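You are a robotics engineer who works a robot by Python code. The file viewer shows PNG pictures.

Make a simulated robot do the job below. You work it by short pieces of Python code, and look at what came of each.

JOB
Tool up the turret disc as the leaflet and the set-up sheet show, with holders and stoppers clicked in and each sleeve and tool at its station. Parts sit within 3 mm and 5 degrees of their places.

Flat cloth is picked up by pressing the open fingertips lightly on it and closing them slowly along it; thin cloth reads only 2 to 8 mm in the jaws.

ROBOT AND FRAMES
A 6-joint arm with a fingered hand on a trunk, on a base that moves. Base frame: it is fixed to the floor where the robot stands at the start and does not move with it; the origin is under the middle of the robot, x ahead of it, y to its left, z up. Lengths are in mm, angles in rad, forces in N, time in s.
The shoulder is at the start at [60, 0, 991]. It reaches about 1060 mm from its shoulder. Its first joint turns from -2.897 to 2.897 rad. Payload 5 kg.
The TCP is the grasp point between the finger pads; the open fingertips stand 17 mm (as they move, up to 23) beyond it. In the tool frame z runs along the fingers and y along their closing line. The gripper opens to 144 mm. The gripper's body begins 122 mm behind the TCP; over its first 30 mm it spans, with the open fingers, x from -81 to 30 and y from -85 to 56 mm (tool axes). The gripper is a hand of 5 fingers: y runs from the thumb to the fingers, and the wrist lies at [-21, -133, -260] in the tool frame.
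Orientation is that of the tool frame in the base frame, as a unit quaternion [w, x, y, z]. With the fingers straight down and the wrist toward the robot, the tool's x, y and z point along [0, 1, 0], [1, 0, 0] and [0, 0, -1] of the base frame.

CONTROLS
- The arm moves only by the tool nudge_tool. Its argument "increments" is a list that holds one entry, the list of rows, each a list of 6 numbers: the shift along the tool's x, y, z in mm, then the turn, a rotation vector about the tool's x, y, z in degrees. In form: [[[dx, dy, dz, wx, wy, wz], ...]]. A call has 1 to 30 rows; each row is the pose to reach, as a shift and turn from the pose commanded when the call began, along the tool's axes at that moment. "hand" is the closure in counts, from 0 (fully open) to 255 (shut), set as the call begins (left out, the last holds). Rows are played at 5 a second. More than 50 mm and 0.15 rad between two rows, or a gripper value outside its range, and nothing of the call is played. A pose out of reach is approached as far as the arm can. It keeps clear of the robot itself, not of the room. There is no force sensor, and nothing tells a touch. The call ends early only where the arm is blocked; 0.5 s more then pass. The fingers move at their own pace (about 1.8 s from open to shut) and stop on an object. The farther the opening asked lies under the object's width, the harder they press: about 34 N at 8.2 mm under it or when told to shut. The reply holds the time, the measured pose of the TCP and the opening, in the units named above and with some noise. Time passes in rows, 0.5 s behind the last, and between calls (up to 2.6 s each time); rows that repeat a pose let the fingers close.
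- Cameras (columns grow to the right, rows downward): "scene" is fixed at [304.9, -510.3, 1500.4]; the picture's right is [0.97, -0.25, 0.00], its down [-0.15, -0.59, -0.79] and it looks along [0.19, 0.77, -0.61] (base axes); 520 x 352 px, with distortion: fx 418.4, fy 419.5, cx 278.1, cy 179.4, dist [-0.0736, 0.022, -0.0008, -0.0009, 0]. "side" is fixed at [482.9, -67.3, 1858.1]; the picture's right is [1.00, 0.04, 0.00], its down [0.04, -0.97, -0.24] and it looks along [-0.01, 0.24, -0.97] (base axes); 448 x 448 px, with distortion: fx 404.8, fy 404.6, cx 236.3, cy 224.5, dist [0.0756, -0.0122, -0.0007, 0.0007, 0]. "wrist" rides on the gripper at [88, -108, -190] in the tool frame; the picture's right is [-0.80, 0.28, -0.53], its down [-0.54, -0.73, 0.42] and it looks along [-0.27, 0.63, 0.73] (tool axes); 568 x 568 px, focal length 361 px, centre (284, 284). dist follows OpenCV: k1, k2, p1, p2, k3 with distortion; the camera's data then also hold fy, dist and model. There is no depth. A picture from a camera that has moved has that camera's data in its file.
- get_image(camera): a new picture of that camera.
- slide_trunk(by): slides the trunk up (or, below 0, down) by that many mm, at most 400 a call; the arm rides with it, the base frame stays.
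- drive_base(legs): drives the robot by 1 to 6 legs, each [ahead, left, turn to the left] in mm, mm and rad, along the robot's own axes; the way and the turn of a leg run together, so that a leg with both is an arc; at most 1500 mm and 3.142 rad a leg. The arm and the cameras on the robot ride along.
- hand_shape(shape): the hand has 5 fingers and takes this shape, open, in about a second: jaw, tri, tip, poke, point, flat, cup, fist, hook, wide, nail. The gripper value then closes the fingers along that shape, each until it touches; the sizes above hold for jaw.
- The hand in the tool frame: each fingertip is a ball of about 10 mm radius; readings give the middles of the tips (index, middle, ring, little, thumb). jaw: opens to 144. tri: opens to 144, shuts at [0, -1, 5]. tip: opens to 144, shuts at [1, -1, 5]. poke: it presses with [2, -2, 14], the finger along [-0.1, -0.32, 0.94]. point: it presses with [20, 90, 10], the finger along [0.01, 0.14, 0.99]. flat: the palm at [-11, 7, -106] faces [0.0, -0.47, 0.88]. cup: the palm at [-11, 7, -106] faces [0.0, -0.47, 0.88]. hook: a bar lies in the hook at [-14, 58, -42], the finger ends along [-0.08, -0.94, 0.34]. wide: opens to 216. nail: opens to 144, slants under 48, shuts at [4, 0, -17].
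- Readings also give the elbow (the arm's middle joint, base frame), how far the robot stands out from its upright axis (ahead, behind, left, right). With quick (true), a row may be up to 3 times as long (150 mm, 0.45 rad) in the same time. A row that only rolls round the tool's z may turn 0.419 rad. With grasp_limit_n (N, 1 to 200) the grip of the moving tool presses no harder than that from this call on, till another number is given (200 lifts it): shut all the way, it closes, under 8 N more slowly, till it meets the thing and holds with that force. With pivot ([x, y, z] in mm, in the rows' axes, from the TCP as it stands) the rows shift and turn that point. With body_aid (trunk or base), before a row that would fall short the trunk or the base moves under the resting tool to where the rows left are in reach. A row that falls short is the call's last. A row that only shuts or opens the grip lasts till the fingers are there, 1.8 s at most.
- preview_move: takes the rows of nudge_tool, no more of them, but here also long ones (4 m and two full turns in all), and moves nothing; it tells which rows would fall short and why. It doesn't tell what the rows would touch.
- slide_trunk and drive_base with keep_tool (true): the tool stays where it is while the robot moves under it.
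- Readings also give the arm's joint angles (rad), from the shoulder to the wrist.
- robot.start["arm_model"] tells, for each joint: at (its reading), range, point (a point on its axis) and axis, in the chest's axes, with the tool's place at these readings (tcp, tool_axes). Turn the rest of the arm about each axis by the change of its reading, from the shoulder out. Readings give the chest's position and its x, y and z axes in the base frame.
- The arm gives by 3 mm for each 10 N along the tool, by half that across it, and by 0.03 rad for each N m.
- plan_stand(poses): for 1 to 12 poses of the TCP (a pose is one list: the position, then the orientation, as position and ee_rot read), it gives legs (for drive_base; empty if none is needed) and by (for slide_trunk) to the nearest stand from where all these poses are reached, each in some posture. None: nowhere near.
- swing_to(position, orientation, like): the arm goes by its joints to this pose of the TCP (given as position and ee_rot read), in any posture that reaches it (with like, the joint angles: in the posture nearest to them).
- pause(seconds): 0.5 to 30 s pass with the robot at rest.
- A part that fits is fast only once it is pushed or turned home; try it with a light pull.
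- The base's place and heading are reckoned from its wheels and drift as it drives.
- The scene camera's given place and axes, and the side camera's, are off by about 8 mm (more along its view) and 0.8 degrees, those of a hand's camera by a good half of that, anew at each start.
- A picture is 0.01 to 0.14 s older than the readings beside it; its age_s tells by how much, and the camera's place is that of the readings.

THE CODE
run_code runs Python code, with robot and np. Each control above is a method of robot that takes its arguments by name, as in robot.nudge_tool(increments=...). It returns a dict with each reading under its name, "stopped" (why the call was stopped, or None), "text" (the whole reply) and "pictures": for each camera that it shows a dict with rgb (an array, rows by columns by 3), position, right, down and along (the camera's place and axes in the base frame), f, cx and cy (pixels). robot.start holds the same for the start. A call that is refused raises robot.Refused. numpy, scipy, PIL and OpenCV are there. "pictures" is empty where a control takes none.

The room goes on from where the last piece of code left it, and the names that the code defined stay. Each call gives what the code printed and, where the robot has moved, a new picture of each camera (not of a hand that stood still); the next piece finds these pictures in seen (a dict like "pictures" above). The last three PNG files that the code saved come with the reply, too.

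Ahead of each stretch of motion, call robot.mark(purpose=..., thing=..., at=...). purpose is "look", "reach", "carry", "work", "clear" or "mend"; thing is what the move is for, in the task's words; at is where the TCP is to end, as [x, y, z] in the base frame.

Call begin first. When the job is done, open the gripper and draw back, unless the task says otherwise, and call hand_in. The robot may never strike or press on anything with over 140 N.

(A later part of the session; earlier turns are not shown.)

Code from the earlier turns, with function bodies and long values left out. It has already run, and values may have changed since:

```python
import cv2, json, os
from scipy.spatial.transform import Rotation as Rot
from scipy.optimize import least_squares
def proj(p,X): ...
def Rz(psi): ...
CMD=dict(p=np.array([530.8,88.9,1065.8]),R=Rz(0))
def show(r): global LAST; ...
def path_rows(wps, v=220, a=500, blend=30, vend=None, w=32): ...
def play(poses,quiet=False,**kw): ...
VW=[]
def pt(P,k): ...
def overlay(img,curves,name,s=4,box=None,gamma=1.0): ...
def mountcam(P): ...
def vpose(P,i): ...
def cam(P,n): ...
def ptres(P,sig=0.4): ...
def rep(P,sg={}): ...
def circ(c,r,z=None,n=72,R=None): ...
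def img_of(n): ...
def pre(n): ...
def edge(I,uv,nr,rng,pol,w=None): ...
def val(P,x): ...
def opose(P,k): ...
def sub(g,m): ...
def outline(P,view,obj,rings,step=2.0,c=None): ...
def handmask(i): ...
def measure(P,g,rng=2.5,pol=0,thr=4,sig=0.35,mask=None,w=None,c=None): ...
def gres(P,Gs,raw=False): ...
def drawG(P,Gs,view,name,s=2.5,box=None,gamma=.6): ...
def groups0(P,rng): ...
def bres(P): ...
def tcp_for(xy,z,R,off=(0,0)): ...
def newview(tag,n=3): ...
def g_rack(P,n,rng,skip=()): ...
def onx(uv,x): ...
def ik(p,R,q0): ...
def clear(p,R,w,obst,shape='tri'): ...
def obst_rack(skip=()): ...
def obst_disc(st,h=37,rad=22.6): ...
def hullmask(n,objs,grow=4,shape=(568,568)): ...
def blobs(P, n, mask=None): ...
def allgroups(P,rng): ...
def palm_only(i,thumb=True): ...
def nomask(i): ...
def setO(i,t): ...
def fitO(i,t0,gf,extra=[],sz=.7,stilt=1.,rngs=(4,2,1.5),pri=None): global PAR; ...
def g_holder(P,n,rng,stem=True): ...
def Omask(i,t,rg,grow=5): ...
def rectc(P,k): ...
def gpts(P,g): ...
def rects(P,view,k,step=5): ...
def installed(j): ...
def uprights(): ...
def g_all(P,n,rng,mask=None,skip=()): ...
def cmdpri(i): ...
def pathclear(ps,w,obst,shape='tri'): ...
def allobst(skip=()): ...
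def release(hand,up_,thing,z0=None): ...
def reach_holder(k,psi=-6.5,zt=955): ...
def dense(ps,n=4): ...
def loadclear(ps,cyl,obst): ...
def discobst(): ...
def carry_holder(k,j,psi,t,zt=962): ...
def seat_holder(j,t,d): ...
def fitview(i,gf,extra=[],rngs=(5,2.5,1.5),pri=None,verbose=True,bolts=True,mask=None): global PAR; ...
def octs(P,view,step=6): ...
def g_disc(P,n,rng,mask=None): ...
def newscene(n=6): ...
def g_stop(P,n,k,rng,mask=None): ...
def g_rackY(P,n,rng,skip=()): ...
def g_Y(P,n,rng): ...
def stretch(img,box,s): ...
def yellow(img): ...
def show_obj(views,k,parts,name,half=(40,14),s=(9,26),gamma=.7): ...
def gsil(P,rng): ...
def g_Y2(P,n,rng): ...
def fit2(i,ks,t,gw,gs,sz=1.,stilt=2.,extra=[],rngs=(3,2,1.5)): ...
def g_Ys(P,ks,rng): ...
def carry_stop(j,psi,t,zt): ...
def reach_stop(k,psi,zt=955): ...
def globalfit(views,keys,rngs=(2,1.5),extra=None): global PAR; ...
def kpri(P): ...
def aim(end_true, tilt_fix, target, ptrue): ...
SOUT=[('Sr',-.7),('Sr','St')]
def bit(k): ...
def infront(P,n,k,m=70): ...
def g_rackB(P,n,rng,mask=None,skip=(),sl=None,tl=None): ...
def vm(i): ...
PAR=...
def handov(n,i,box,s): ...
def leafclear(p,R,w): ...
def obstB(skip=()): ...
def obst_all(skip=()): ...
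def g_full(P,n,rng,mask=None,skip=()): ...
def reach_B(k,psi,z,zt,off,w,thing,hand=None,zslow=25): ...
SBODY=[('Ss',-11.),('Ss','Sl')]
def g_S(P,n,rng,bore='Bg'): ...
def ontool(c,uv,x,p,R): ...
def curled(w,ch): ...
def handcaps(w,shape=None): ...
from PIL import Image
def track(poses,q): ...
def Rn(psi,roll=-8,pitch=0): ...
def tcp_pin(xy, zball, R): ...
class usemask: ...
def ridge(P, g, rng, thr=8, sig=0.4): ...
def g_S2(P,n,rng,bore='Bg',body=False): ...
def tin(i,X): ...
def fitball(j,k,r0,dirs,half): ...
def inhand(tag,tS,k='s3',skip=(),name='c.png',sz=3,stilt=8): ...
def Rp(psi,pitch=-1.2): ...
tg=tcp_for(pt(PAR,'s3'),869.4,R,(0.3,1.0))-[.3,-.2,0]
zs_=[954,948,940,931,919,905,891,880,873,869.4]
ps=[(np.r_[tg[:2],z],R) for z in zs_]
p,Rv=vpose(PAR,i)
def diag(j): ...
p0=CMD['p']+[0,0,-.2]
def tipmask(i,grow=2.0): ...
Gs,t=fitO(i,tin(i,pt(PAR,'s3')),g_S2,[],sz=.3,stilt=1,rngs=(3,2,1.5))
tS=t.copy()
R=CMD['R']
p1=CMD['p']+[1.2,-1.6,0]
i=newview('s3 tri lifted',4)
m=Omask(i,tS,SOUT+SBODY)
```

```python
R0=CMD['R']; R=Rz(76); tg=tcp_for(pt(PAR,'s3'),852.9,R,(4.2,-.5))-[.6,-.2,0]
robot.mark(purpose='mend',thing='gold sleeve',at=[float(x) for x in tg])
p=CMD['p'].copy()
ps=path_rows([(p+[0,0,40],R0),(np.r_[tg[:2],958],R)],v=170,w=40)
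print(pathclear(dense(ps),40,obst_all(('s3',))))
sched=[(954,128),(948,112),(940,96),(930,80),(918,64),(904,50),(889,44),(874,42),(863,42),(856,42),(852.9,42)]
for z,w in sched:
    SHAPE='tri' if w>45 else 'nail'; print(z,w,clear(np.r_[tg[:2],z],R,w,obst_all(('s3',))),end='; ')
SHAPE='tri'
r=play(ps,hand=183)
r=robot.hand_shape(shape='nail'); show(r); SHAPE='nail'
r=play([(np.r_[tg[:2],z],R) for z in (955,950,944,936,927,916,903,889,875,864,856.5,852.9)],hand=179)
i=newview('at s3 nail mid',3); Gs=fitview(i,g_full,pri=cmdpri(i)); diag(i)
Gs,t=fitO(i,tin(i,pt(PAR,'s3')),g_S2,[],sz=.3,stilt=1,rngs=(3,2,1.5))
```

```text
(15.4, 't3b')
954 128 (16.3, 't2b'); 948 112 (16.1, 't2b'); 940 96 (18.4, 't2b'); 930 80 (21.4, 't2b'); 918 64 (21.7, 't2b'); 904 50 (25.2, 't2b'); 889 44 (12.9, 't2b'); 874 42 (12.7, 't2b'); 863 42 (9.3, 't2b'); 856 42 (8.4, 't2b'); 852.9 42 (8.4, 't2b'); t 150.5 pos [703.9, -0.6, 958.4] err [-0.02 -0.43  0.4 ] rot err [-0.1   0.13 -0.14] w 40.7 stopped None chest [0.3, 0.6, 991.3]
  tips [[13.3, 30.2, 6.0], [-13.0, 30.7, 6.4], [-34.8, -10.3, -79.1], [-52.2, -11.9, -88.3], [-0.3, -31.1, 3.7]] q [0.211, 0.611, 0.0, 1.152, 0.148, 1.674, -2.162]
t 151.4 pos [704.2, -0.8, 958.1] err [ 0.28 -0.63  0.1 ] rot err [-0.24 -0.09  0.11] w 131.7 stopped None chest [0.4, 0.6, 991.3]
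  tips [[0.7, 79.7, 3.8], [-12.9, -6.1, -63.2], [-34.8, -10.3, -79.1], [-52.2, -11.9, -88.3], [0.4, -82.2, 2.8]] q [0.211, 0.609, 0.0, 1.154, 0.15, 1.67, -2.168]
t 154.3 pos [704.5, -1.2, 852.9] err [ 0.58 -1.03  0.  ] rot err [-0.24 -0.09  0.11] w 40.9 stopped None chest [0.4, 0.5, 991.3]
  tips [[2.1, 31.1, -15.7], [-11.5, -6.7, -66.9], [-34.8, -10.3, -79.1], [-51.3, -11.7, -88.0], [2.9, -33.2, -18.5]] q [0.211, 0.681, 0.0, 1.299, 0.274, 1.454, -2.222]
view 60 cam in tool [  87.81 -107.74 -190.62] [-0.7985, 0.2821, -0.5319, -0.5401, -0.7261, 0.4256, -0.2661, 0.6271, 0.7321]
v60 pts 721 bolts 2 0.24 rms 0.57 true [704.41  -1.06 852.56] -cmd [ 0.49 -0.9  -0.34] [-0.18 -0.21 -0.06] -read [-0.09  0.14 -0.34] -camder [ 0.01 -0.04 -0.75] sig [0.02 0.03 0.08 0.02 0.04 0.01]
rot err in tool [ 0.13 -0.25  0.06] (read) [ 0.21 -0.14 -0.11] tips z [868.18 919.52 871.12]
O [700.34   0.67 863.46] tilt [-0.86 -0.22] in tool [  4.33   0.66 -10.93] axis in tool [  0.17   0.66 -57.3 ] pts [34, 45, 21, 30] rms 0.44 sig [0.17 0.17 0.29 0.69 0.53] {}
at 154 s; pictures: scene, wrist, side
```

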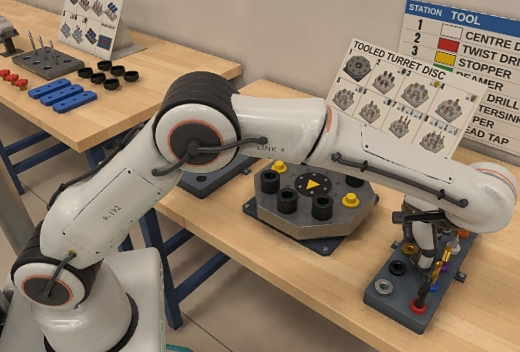

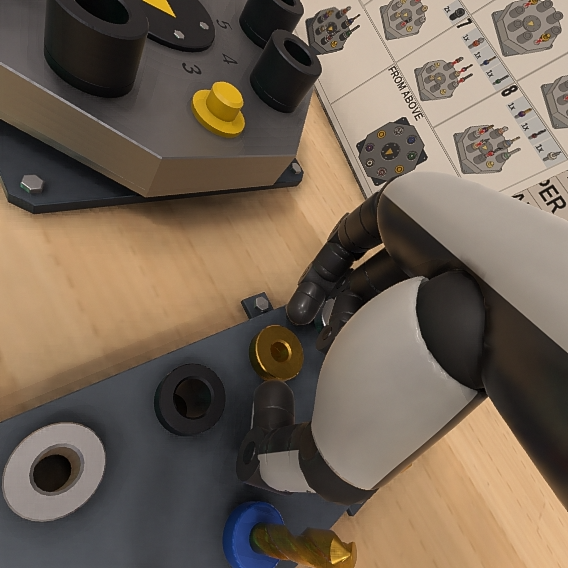

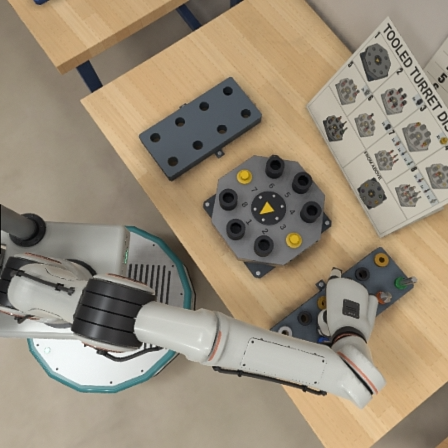

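```python
R=CMD['R']; p0=CMD['p']+R@np.array([0,1.1,0])+[0,0,-.3]
r=play([(p0,R)]*5,hand=255)
i=newview('s3 nails 34N',3); Gs=fitview(i,g_full,pri=cmdpri(i)); diag(i)
Gs,t=fitO(i,tin(i,pt(PAR,'s3')),g_S2,[],sz=.3,stilt=1,rngs=(3,2,1.5))
Image.fromarray(np.hstack([overlay(img_of('v%d'%j),[],None,6,(225,270,345,440),.6) for j in (i-1,i)])).save('c.png')
```

```text
t 155.6 pos [703.7, 0.7, 853.2] err [-0.49 -0.2   0.6 ] rot err [-0.24 -0.09  0.11] w 25.9 stopped None chest [0.3, 0.6, 991.3]
  tips [[3.0, 21.6, -15.3], [-11.6, -5.9, -70.6], [-34.9, -9.6, -82.1], [-52.7, -11.3, -90.5], [2.1, -25.9, -18.2]] q [0.209, 0.679, 0.0, 1.3, 0.276, 1.452, -2.218]
view 61 cam in tool [  85.   -108.27 -188.41] [-0.7973, 0.281, -0.5342, -0.5407, -0.7259, 0.4251, -0.2683, 0.6277, 0.7307]
v61 pts 710 bolts 2 0.07 rms 0.54 true [704.68   0.67 853.27] -cmd [ 0.49 -0.23  0.67] [-0.22 -0.34 -0.08] -read [ 0.98 -0.03  0.07] -camder [-2.09  0.95  1.52] sig [0.02 0.04 0.07 0.02 0.03 0.01]
rot err in tool [ 0.13 -0.38  0.08] (read) [ 0.21 -0.14 -0.11] tips z [868.5  923.96 871.52]
O [700.19   0.62 863.42] tilt [0.31 0.47] in tool [  4.28  -1.16 -10.17] axis in tool [ -0.91  -0.31 -57.29] pts [24, 36, 20, 27] rms 0.33 sig [0.17 0.18 0.3  0.75 0.54] {}
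at 156 s; pictures: scene, wrist, side, c.png
```

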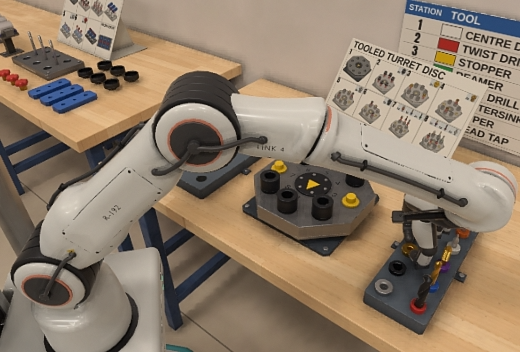

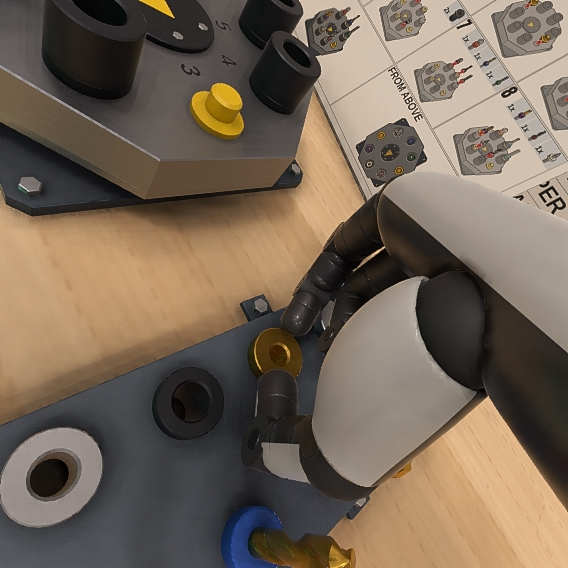

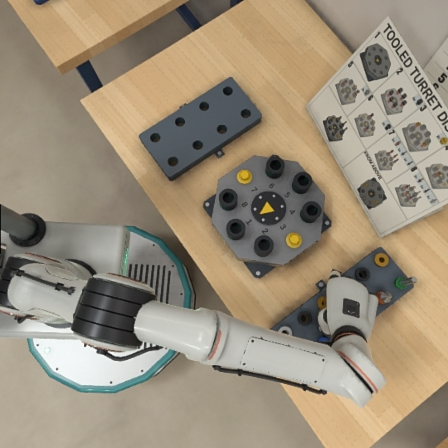

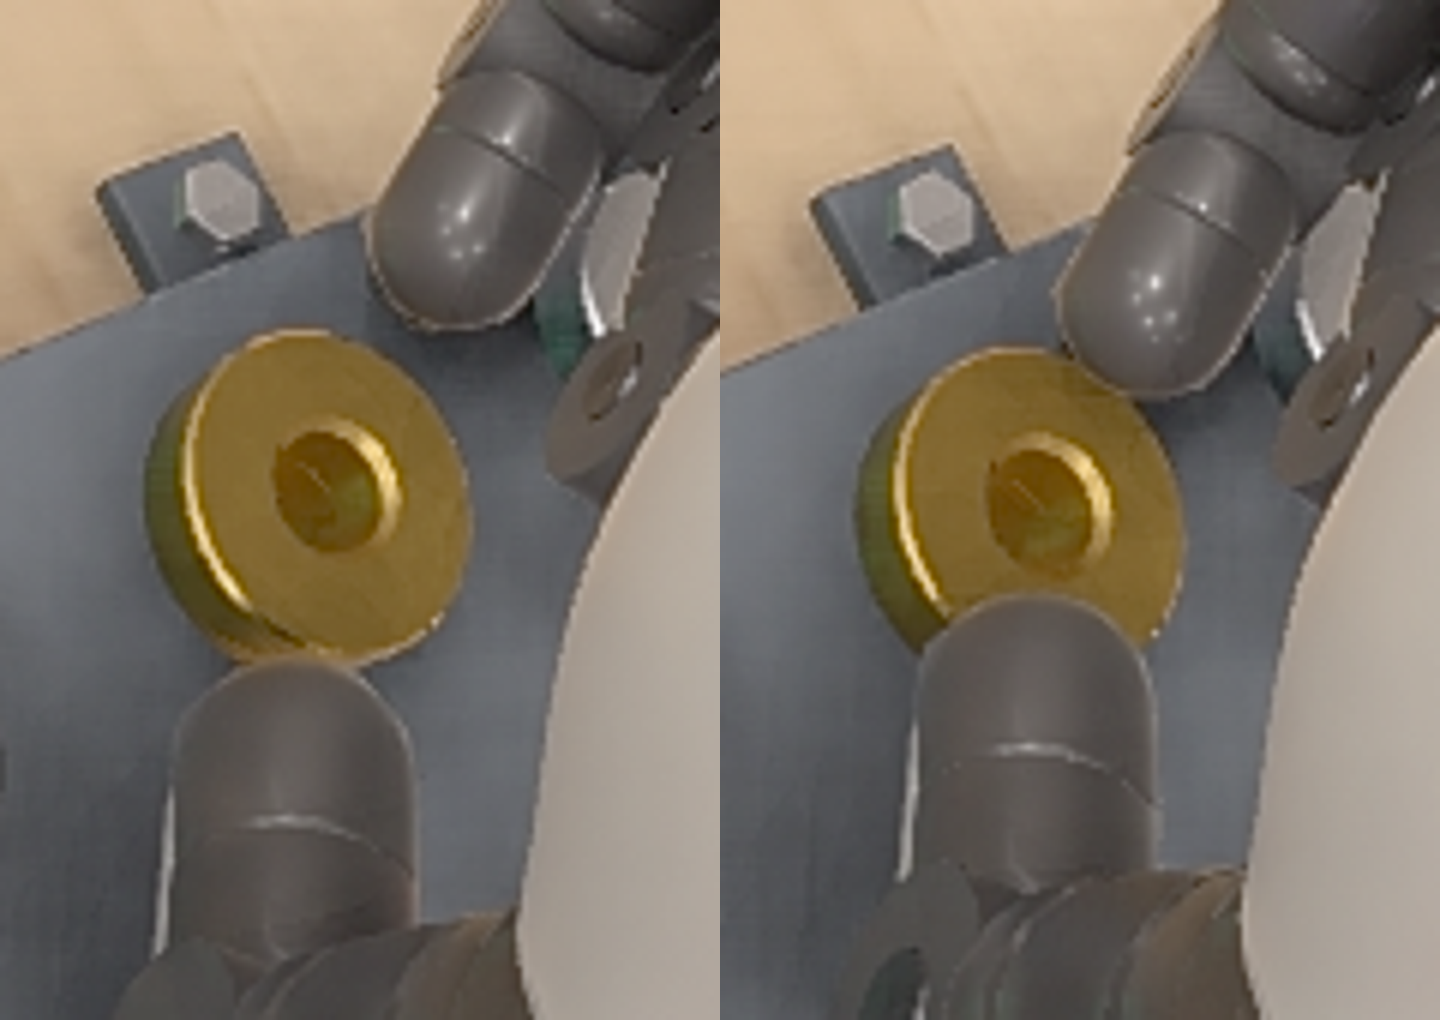

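```python
r=robot.pause(seconds=1.0); show(r)
i=newview('s3 nails 34N b',3); Gs=fitview(i,g_full,pri=cmdpri(i)); diag(i)
Gs,t=fitO(i,tin(i,pt(PAR,'s3')),g_S2,[],sz=.3,stilt=1,rngs=(3,2,1.5))
Image.fromarray(np.hstack([overlay(img_of('v%d'%j),[],None,6,(225,270,345,440),.6) for j in (i-1,i)])).save('c.png')
```

```text
t 156.6 pos [703.7, 0.7, 853.2] err [-0.49 -0.2   0.6 ] rot err [-0.13 -0.1   0.11] w 25.8 stopped None chest [0.3, 0.6, 991.3]
  tips [[3.0, 21.6, -15.3], [-12.0, -6.3, -70.3], [-34.9, -9.6, -82.1], [-52.7, -11.3, -90.5], [2.1, -25.9, -18.2]] q [0.209, 0.679, 0.0, 1.3, 0.276, 1.452, -2.22]
view 62 cam in tool [  85.02 -108.   -188.5 ] [-0.7973, 0.2818, -0.5337, -0.5406, -0.7265, 0.4241, -0.2682, 0.6267, 0.7316]
v62 pts 720 bolts 2 0.19 rms 0.54 true [704.71   0.71 853.2 ] -cmd [ 0.52 -0.19  0.6 ] [-0.17 -0.33 -0.07] -read [ 1.01  0.01 -0.  ] -camder [-2.03  0.98  1.52] sig [0.02 0.03 0.07 0.02 0.03 0.01]
rot err in tool [ 0.08 -0.37  0.07] (read) [ 0.1  -0.13 -0.11] tips z [868.45 923.58 871.42]
O [700.21   0.61 863.42] tilt [-0.11  0.26] in tool [  4.27  -1.2  -10.25] axis in tool [ -0.59   0.08 -57.3 ] pts [25, 37, 20, 30] rms 0.37 sig [0.17 0.19 0.3  0.72 0.52] {}
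at 157 s; pictures: scene, wrist, side, c.png
```

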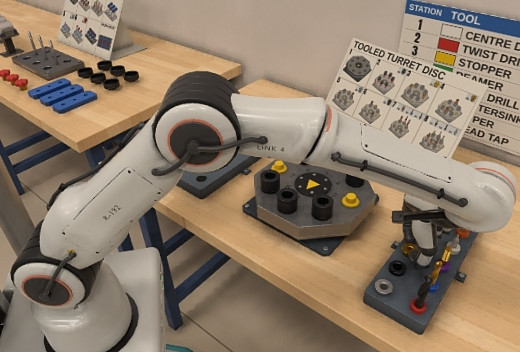

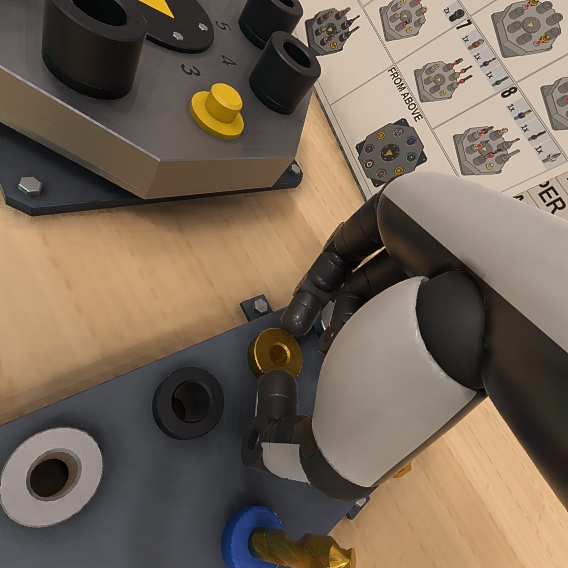

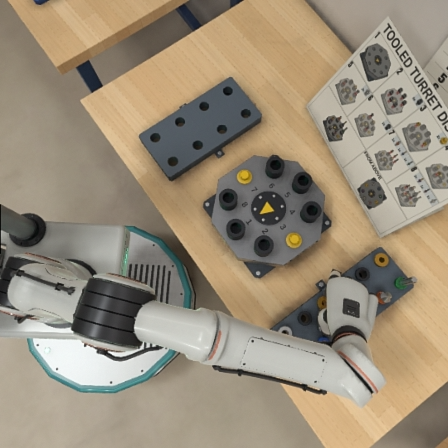

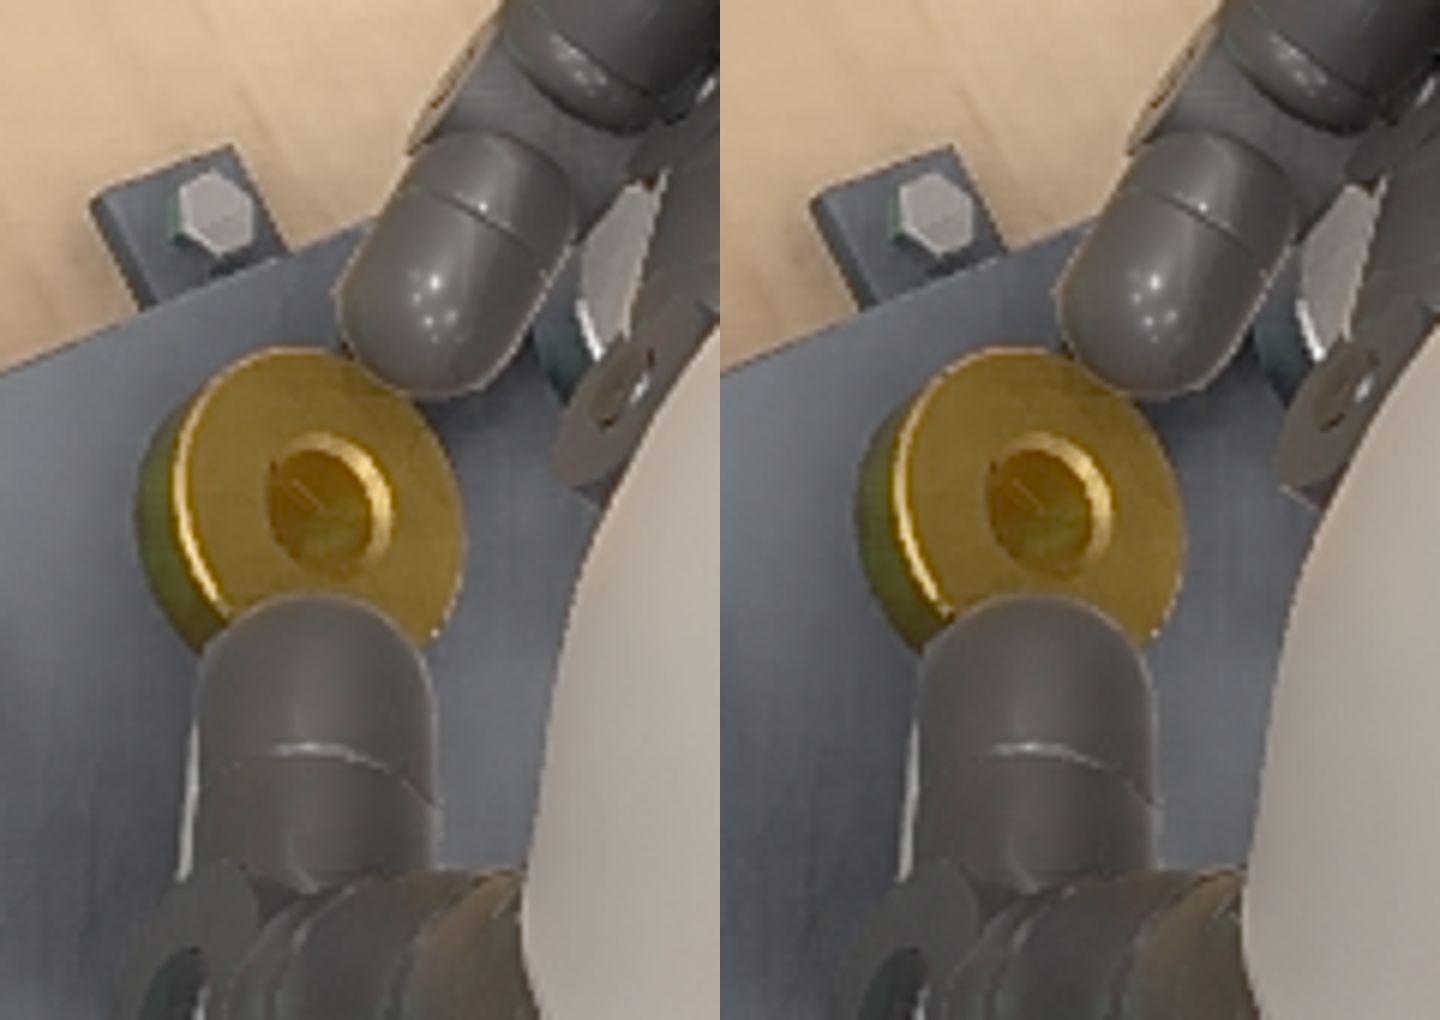

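```python
tS=t.copy(); p0=CMD['p'].copy(); R=CMD['R']; p1=p0+[0,.3,0]
robot.mark(purpose='carry',thing='gold sleeve',at=[float(x) for x in tcp_for(pt(PAR,'K1'),920,R,(4.3,-1.2))])
r=play([(p1+[0,0,d],R) for d in (3,8,12)])
i,t=inhand('s3 nails lifted',tS+[0,0,1],stilt=4); diag(i)
```

```text
t 157.7 pos [704.9, -0.4, 865.4] err [ 0.71 -1.6   0.8 ] rot err [-0.26 -0.2   0.11] w 23.7 stopped None chest [0.5, 0.5, 991.2]
  tips [[2.8, 20.7, -14.4], [-12.3, -5.6, -76.5], [-35.7, -7.9, -86.5], [-52.6, -10.0, -95.1], [2.1, -25.9, -18.2]] q [0.209, 0.668, 0.0, 1.288, 0.262, 1.473, -2.213]
view 63 cam in tool [  87.42 -107.79 -188.72] [-0.7971, 0.2829, -0.5335, -0.5414, -0.726, 0.4239, -0.2674, 0.6268, 0.7319]
v63 pts 735 bolts 2 0.11 rms 0.48 true [705.     0.09 864.42] -cmd [ 0.82 -1.11 -0.18] [-0.33 -0.3  -0.07] -read [ 0.1   0.49 -0.98] -camder [-0.53  0.61  0.37] sig [0.02 0.03 0.08 0.02 0.03 0.01]
O [699.33   0.11 872.77] tilt [-1.82 -1.09] in tool [ 5.46 -1.4  -8.38] axis in tool [  1.13   1.26 -57.28] pts [22, 36, 20, 26] rms 0.29 sig [0.6  0.56 1.15 1.   0.85] {}
rot err in tool [ 0.24 -0.37  0.07] (read) [ 0.2  -0.26 -0.11] tips z [878.72 941.02 882.72]
at 158 s; pictures: scene, wrist, side, c.png
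```

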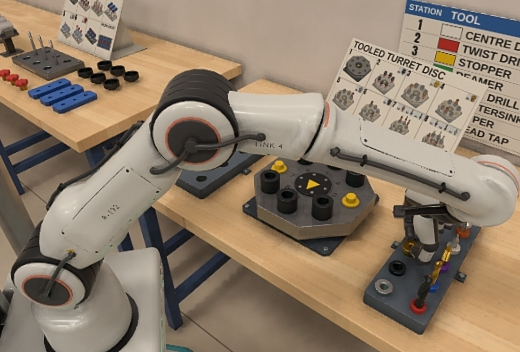

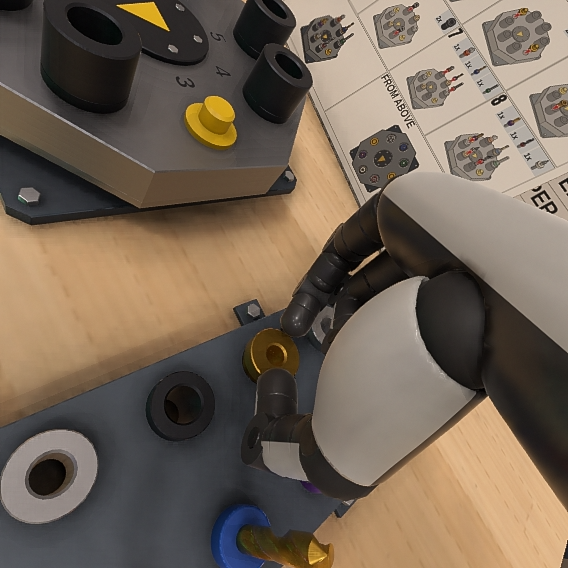

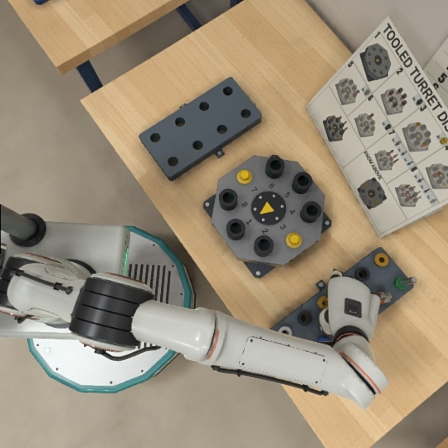

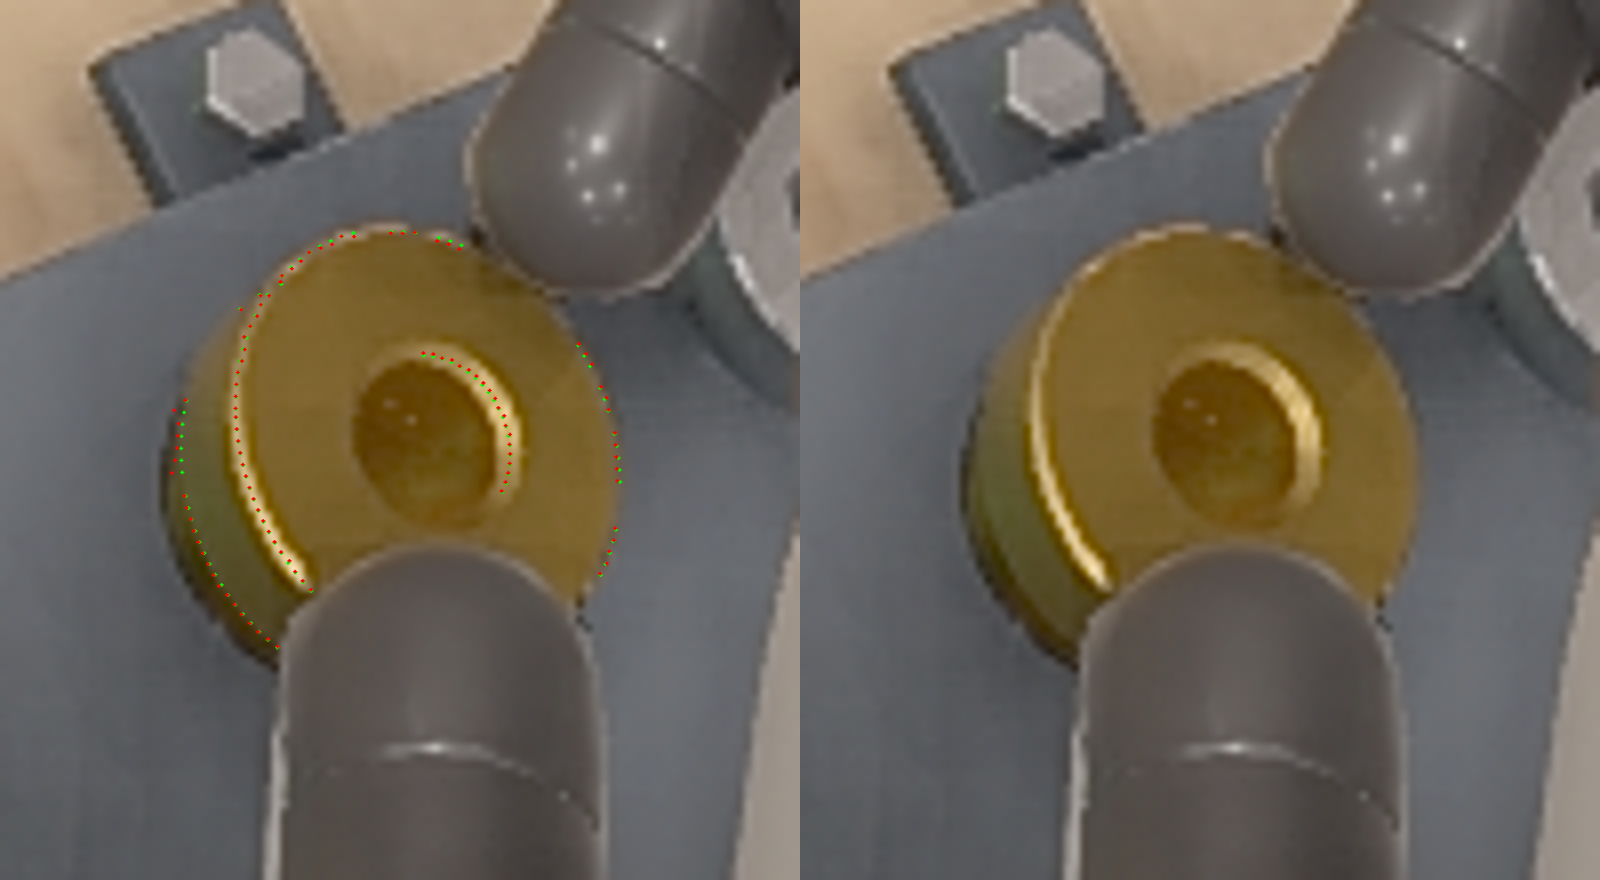

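```python
tS=t.copy(); p1=CMD['p']+[.5,0,0]
r=play([(p1+[0,0,d],R) for d in (3,7,10)])
i,t=inhand('s3 nails lifted 2',tS,stilt=4); diag(i)
```

```text
t 158.8 pos [705.2, -0.2, 873.8] err [ 0.51 -1.4  -0.8 ] rot err [-0.24 -0.09  0.11] w 22.4 stopped None chest [0.5, 0.6, 991.2]
  tips [[2.8, 20.7, -14.4], [-12.3, -5.6, -76.5], [-35.7, -7.9, -86.5], [-52.6, -10.0, -95.1], [3.4, -24.2, -16.8]] q [0.208, 0.661, 0.0, 1.276, 0.25, 1.492, -2.204]
view 64 cam in tool [  86.14 -107.01 -189.52] [-0.7968, 0.2824, -0.5343, -0.542, -0.725, 0.425, -0.2673, 0.6282, 0.7307]
v64 pts 777 bolts 3 0.15 rms 0.47 true [705.39   0.67 874.02] -cmd [ 0.71 -0.53 -0.58] [-0.28 -0.24 -0.06] -read [0.19 0.87 0.22] -camder [-1.96  0.18  0.57] sig [0.02 0.03 0.09 0.02 0.03 0.01]
O [699.12   0.53 882.85] tilt [-1.53 -1.47] in tool [ 6.   -1.7  -8.85] axis in tool [  1.49   0.92 -57.27] pts [25, 33, 21, 26] rms 0.31 sig [0.62 0.59 1.19 1.07 0.87] {}
rot err in tool [ 0.21 -0.3   0.06] (read) [ 0.21 -0.14 -0.11] tips z [888.33 950.61 890.89]
at 159 s; pictures: scene, wrist, side, c.png
```

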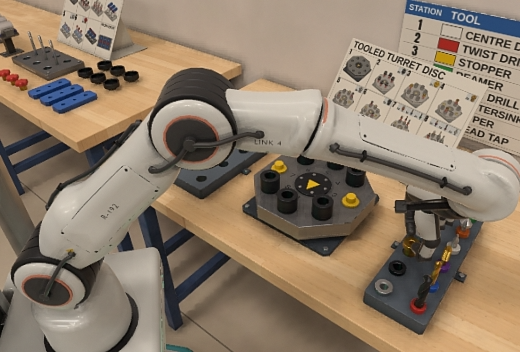

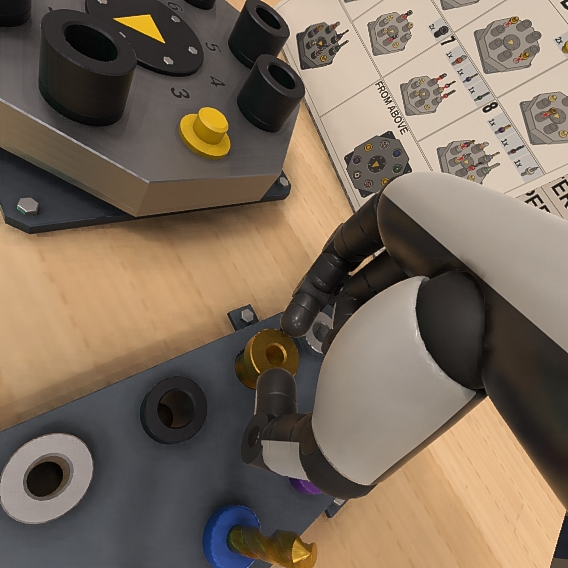

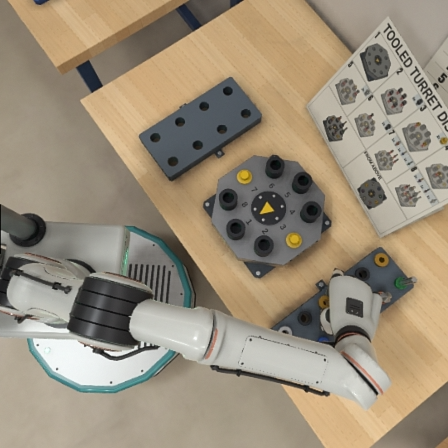

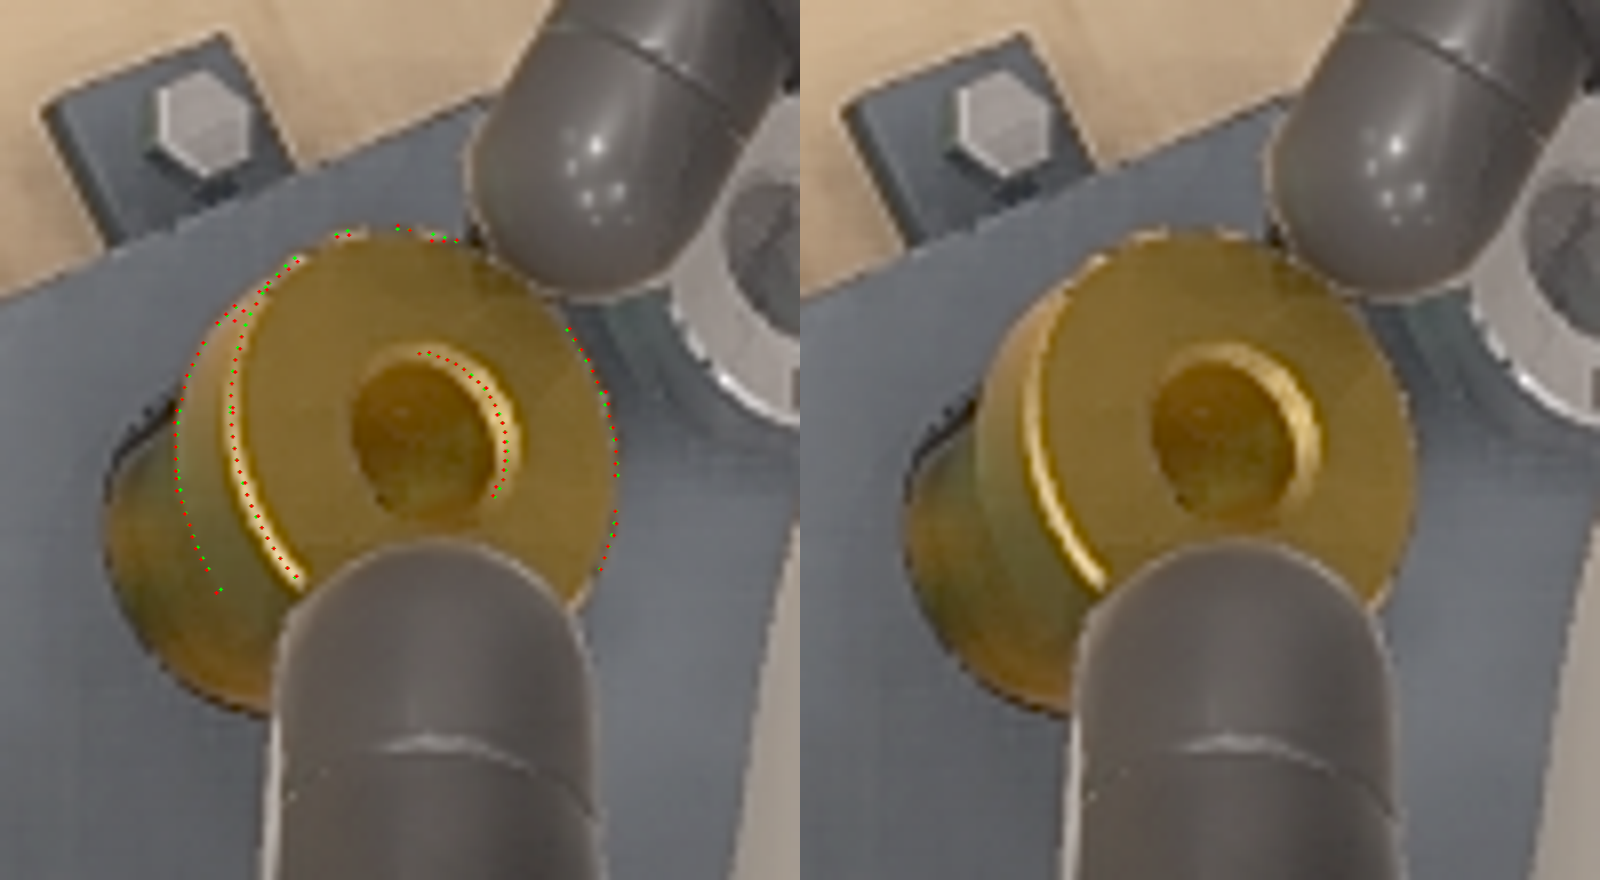

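```python
tS=t.copy(); p1=CMD['p']+[.5,0,0]
r=play([(p1+[0,0,d],R) for d in (4,9,12)])
i,t=inhand('s3 nails lifted 3',tS,stilt=4); diag(i)
ks=newscene(6); c=cam(PAR,ks); u=proj(c,pt(PAR,'s3')+[0,0,15])[0].astype(int)
Image.fromarray(overlay(img_of(ks),[(proj(c,gpts(PAR,outline(PAR,ks,'O',rg,1))),(0,255,0)) for rg in (SOUT,SBODY)],None,18,(u[0]-22,u[1]-22,u[0]+22,u[1]+22),.7)).save('b.png')
```

```text
t 159.9 pos [705.3, -0.3, 887.2] err [ 0.11 -1.5   0.6 ] rot err [-0.24 -0.09  0.11] w 21.3 stopped None chest [0.5, 0.5, 991.2]
  tips [[2.8, 20.7, -14.4], [-12.2, -4.6, -79.2], [-35.5, -6.3, -90.8], [-51.6, -8.9, -97.8], [3.4, -24.2, -16.8]] q [0.209, 0.653, 0.0, 1.258, 0.236, 1.518, -2.199]
view 65 cam in tool [  86.43 -106.67 -188.52] [-0.7974, 0.2809, -0.5341, -0.5404, -0.7262, 0.425, -0.2685, 0.6275, 0.7308]
v65 pts 845 bolts 4 0.13 rms 0.47 true [705.85   0.02 886.44] -cmd [ 0.66 -1.18 -0.16] [-0.21 -0.26 -0.05] -read [ 0.55  0.32 -0.76] -camder [-1.53 -0.52  0.61] sig [0.03 0.03 0.09 0.02 0.03 0.01]
O [699.81   0.15 894.26] tilt [-2.17 -1.14] in tool [ 5.85 -1.36 -7.85] axis in tool [  1.33   1.69 -57.26] pts [20, 35, 20, 24] rms 0.38 sig [0.66 0.65 1.28 1.09 0.9 ] {}
rot err in tool [ 0.14 -0.3   0.05] (read) [ 0.21 -0.14 -0.11] tips z [900.77 965.71 903.28]
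at 160 s; pictures: scene, wrist, side, c.png, b.png
```

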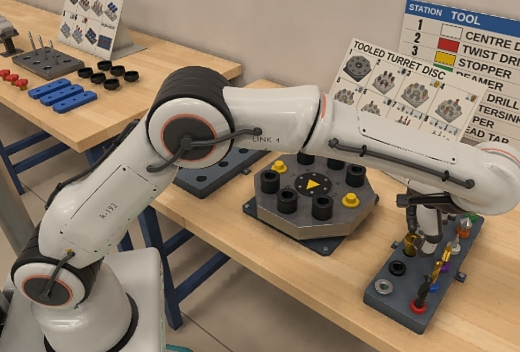

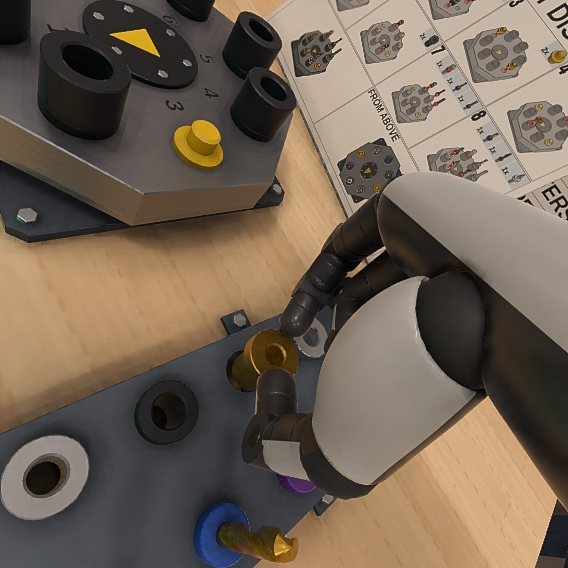

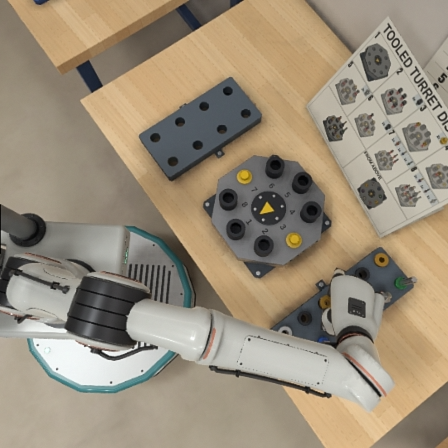

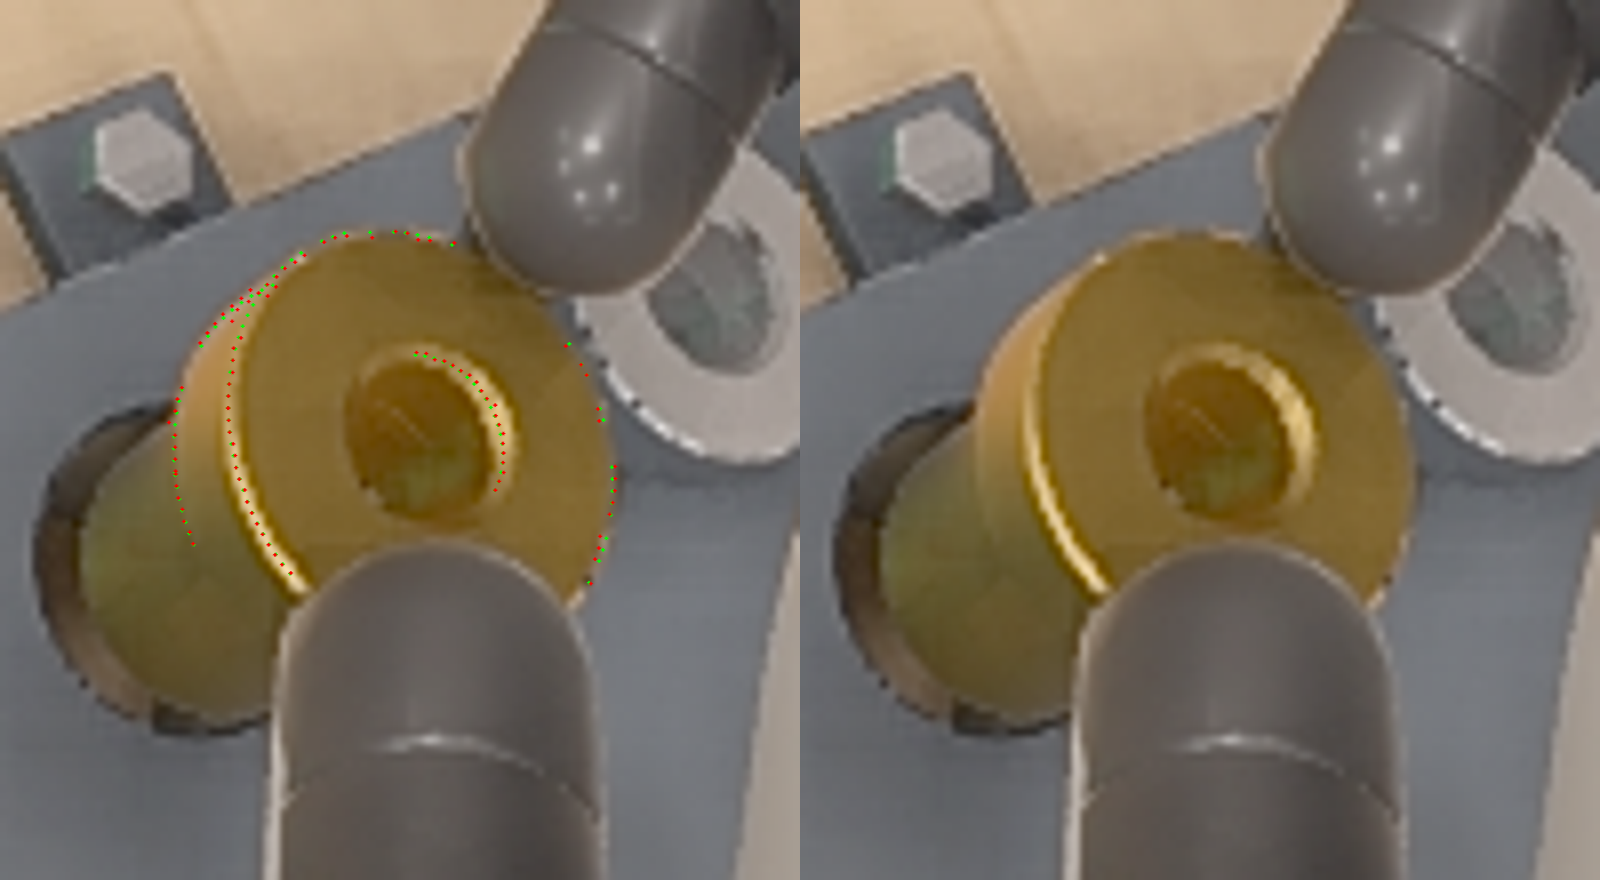

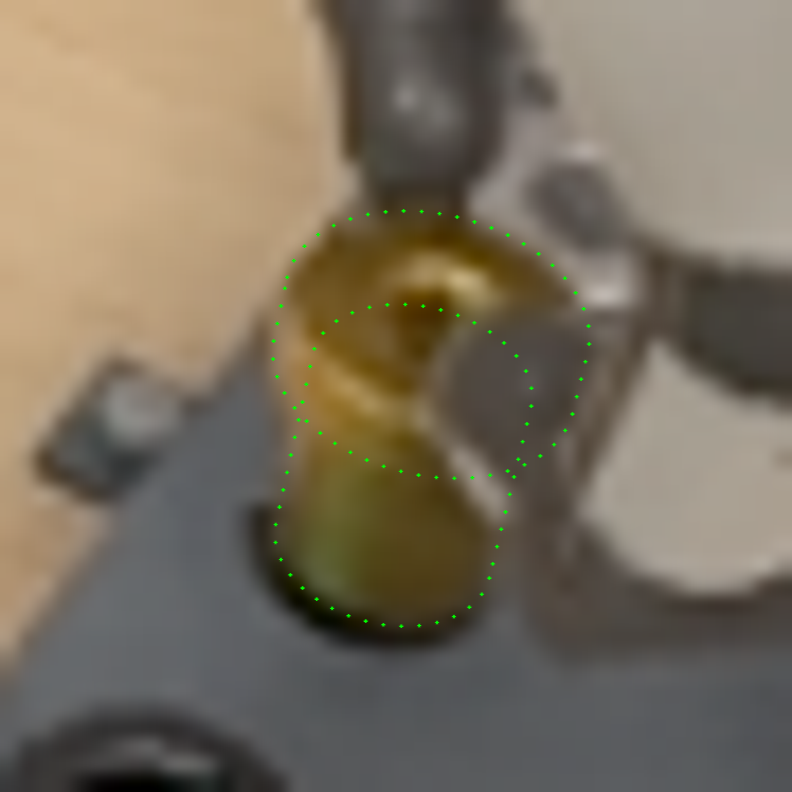

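```python
def shift(j0,j1,box):
    A=img_of('v%d'%j0).astype(np.float32).mean(2); B=img_of('v%d'%j1).astype(np.float32).mean(2); x0,y0,x1,y1=box
    yy,xx=np.mgrid[y0:y1,x0:x1]; from scipy.ndimage import map_coordinates as mcx
    a=A[y0:y1,x0:x1]
    s=least_squares(lambda x:(mcx(B,[yy+x[1],xx+x[0]],order=1)*x[2]+x[3]-a).ravel(),[0.01,0.01,1,0],loss='soft_l1',f_scale=4); return s.x[:2]
for a_,b_ in ((62,63),(63,64),(64,65)):
    print(a_,b_,'bore',shift(a_,b_,(262,340,292,366)),'index',shift(a_,b_,(286,300,308,332)),'thumb',shift(a_,b_,(262,380,292,402)))
def g_body(P,n,rng):
    g=outline(P,n,'O',SBODY,1.5 if n[0]=='v' else 1.); uv=proj(cam(P,n),gpts(P,g))
    fl=hullmask(n,[('O',SOUT)],2 if n[0]=='v' else 1,img_of(n).shape[:2])
    if n[0]=='v':
        with usemask(int(n[1:]),tipmask(int(n[1:]))): return [measure(P,g,rng,0,thr=3,sig=.4,mask=fl)]
    return [measure(P,g,min(rng,1.5),0,thr=3,sig=.35,mask=fl)]
Gs,t2=fitO(i,t,lambda P,n,rng:g_S2(P,n,rng)+g_body(P,n,rng)+g_body(P,ks,rng),['Ss','Sl'],sz=1.5,stilt=3,rngs=(3,2,1.5))
n='v%d'%i; c=cam(PAR,n)
Image.fromarray(overlay(img_of(n),[(proj(c,gpts(PAR,g)),(0,255,0)) for g in Gs if g['view']==n]+[(g['uv'],(255,0,0)) for g in Gs if g['view']==n],None,10,(218,315,312,405),.6)).save('c.png')
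```

```text
62 63 bore [-3.07  0.28] index [-0.57  0.8 ] thumb [-0.17  0.08]
63 64 bore [-0.23  0.05] index [-0.11  0.12] thumb [ 0.6  -0.39]
64 65 bore [-0.09  0.07] index [-0.58 -0.03] thumb [ 0.04 -0.01]
O [700.09   0.41 893.73] tilt [-1.64 -1.16] in tool [ 5.65 -1.04 -7.32] axis in tool [  1.22   1.17 -57.27] pts [23, 35, 20, 20, 32, 10] rms 0.41 sig [0.46 0.45 0.88 0.55 0.57 0.32 0.89] {'Ss': 12.52, 'Sl': -36.09}
at 160 s; pictures: c.png
```

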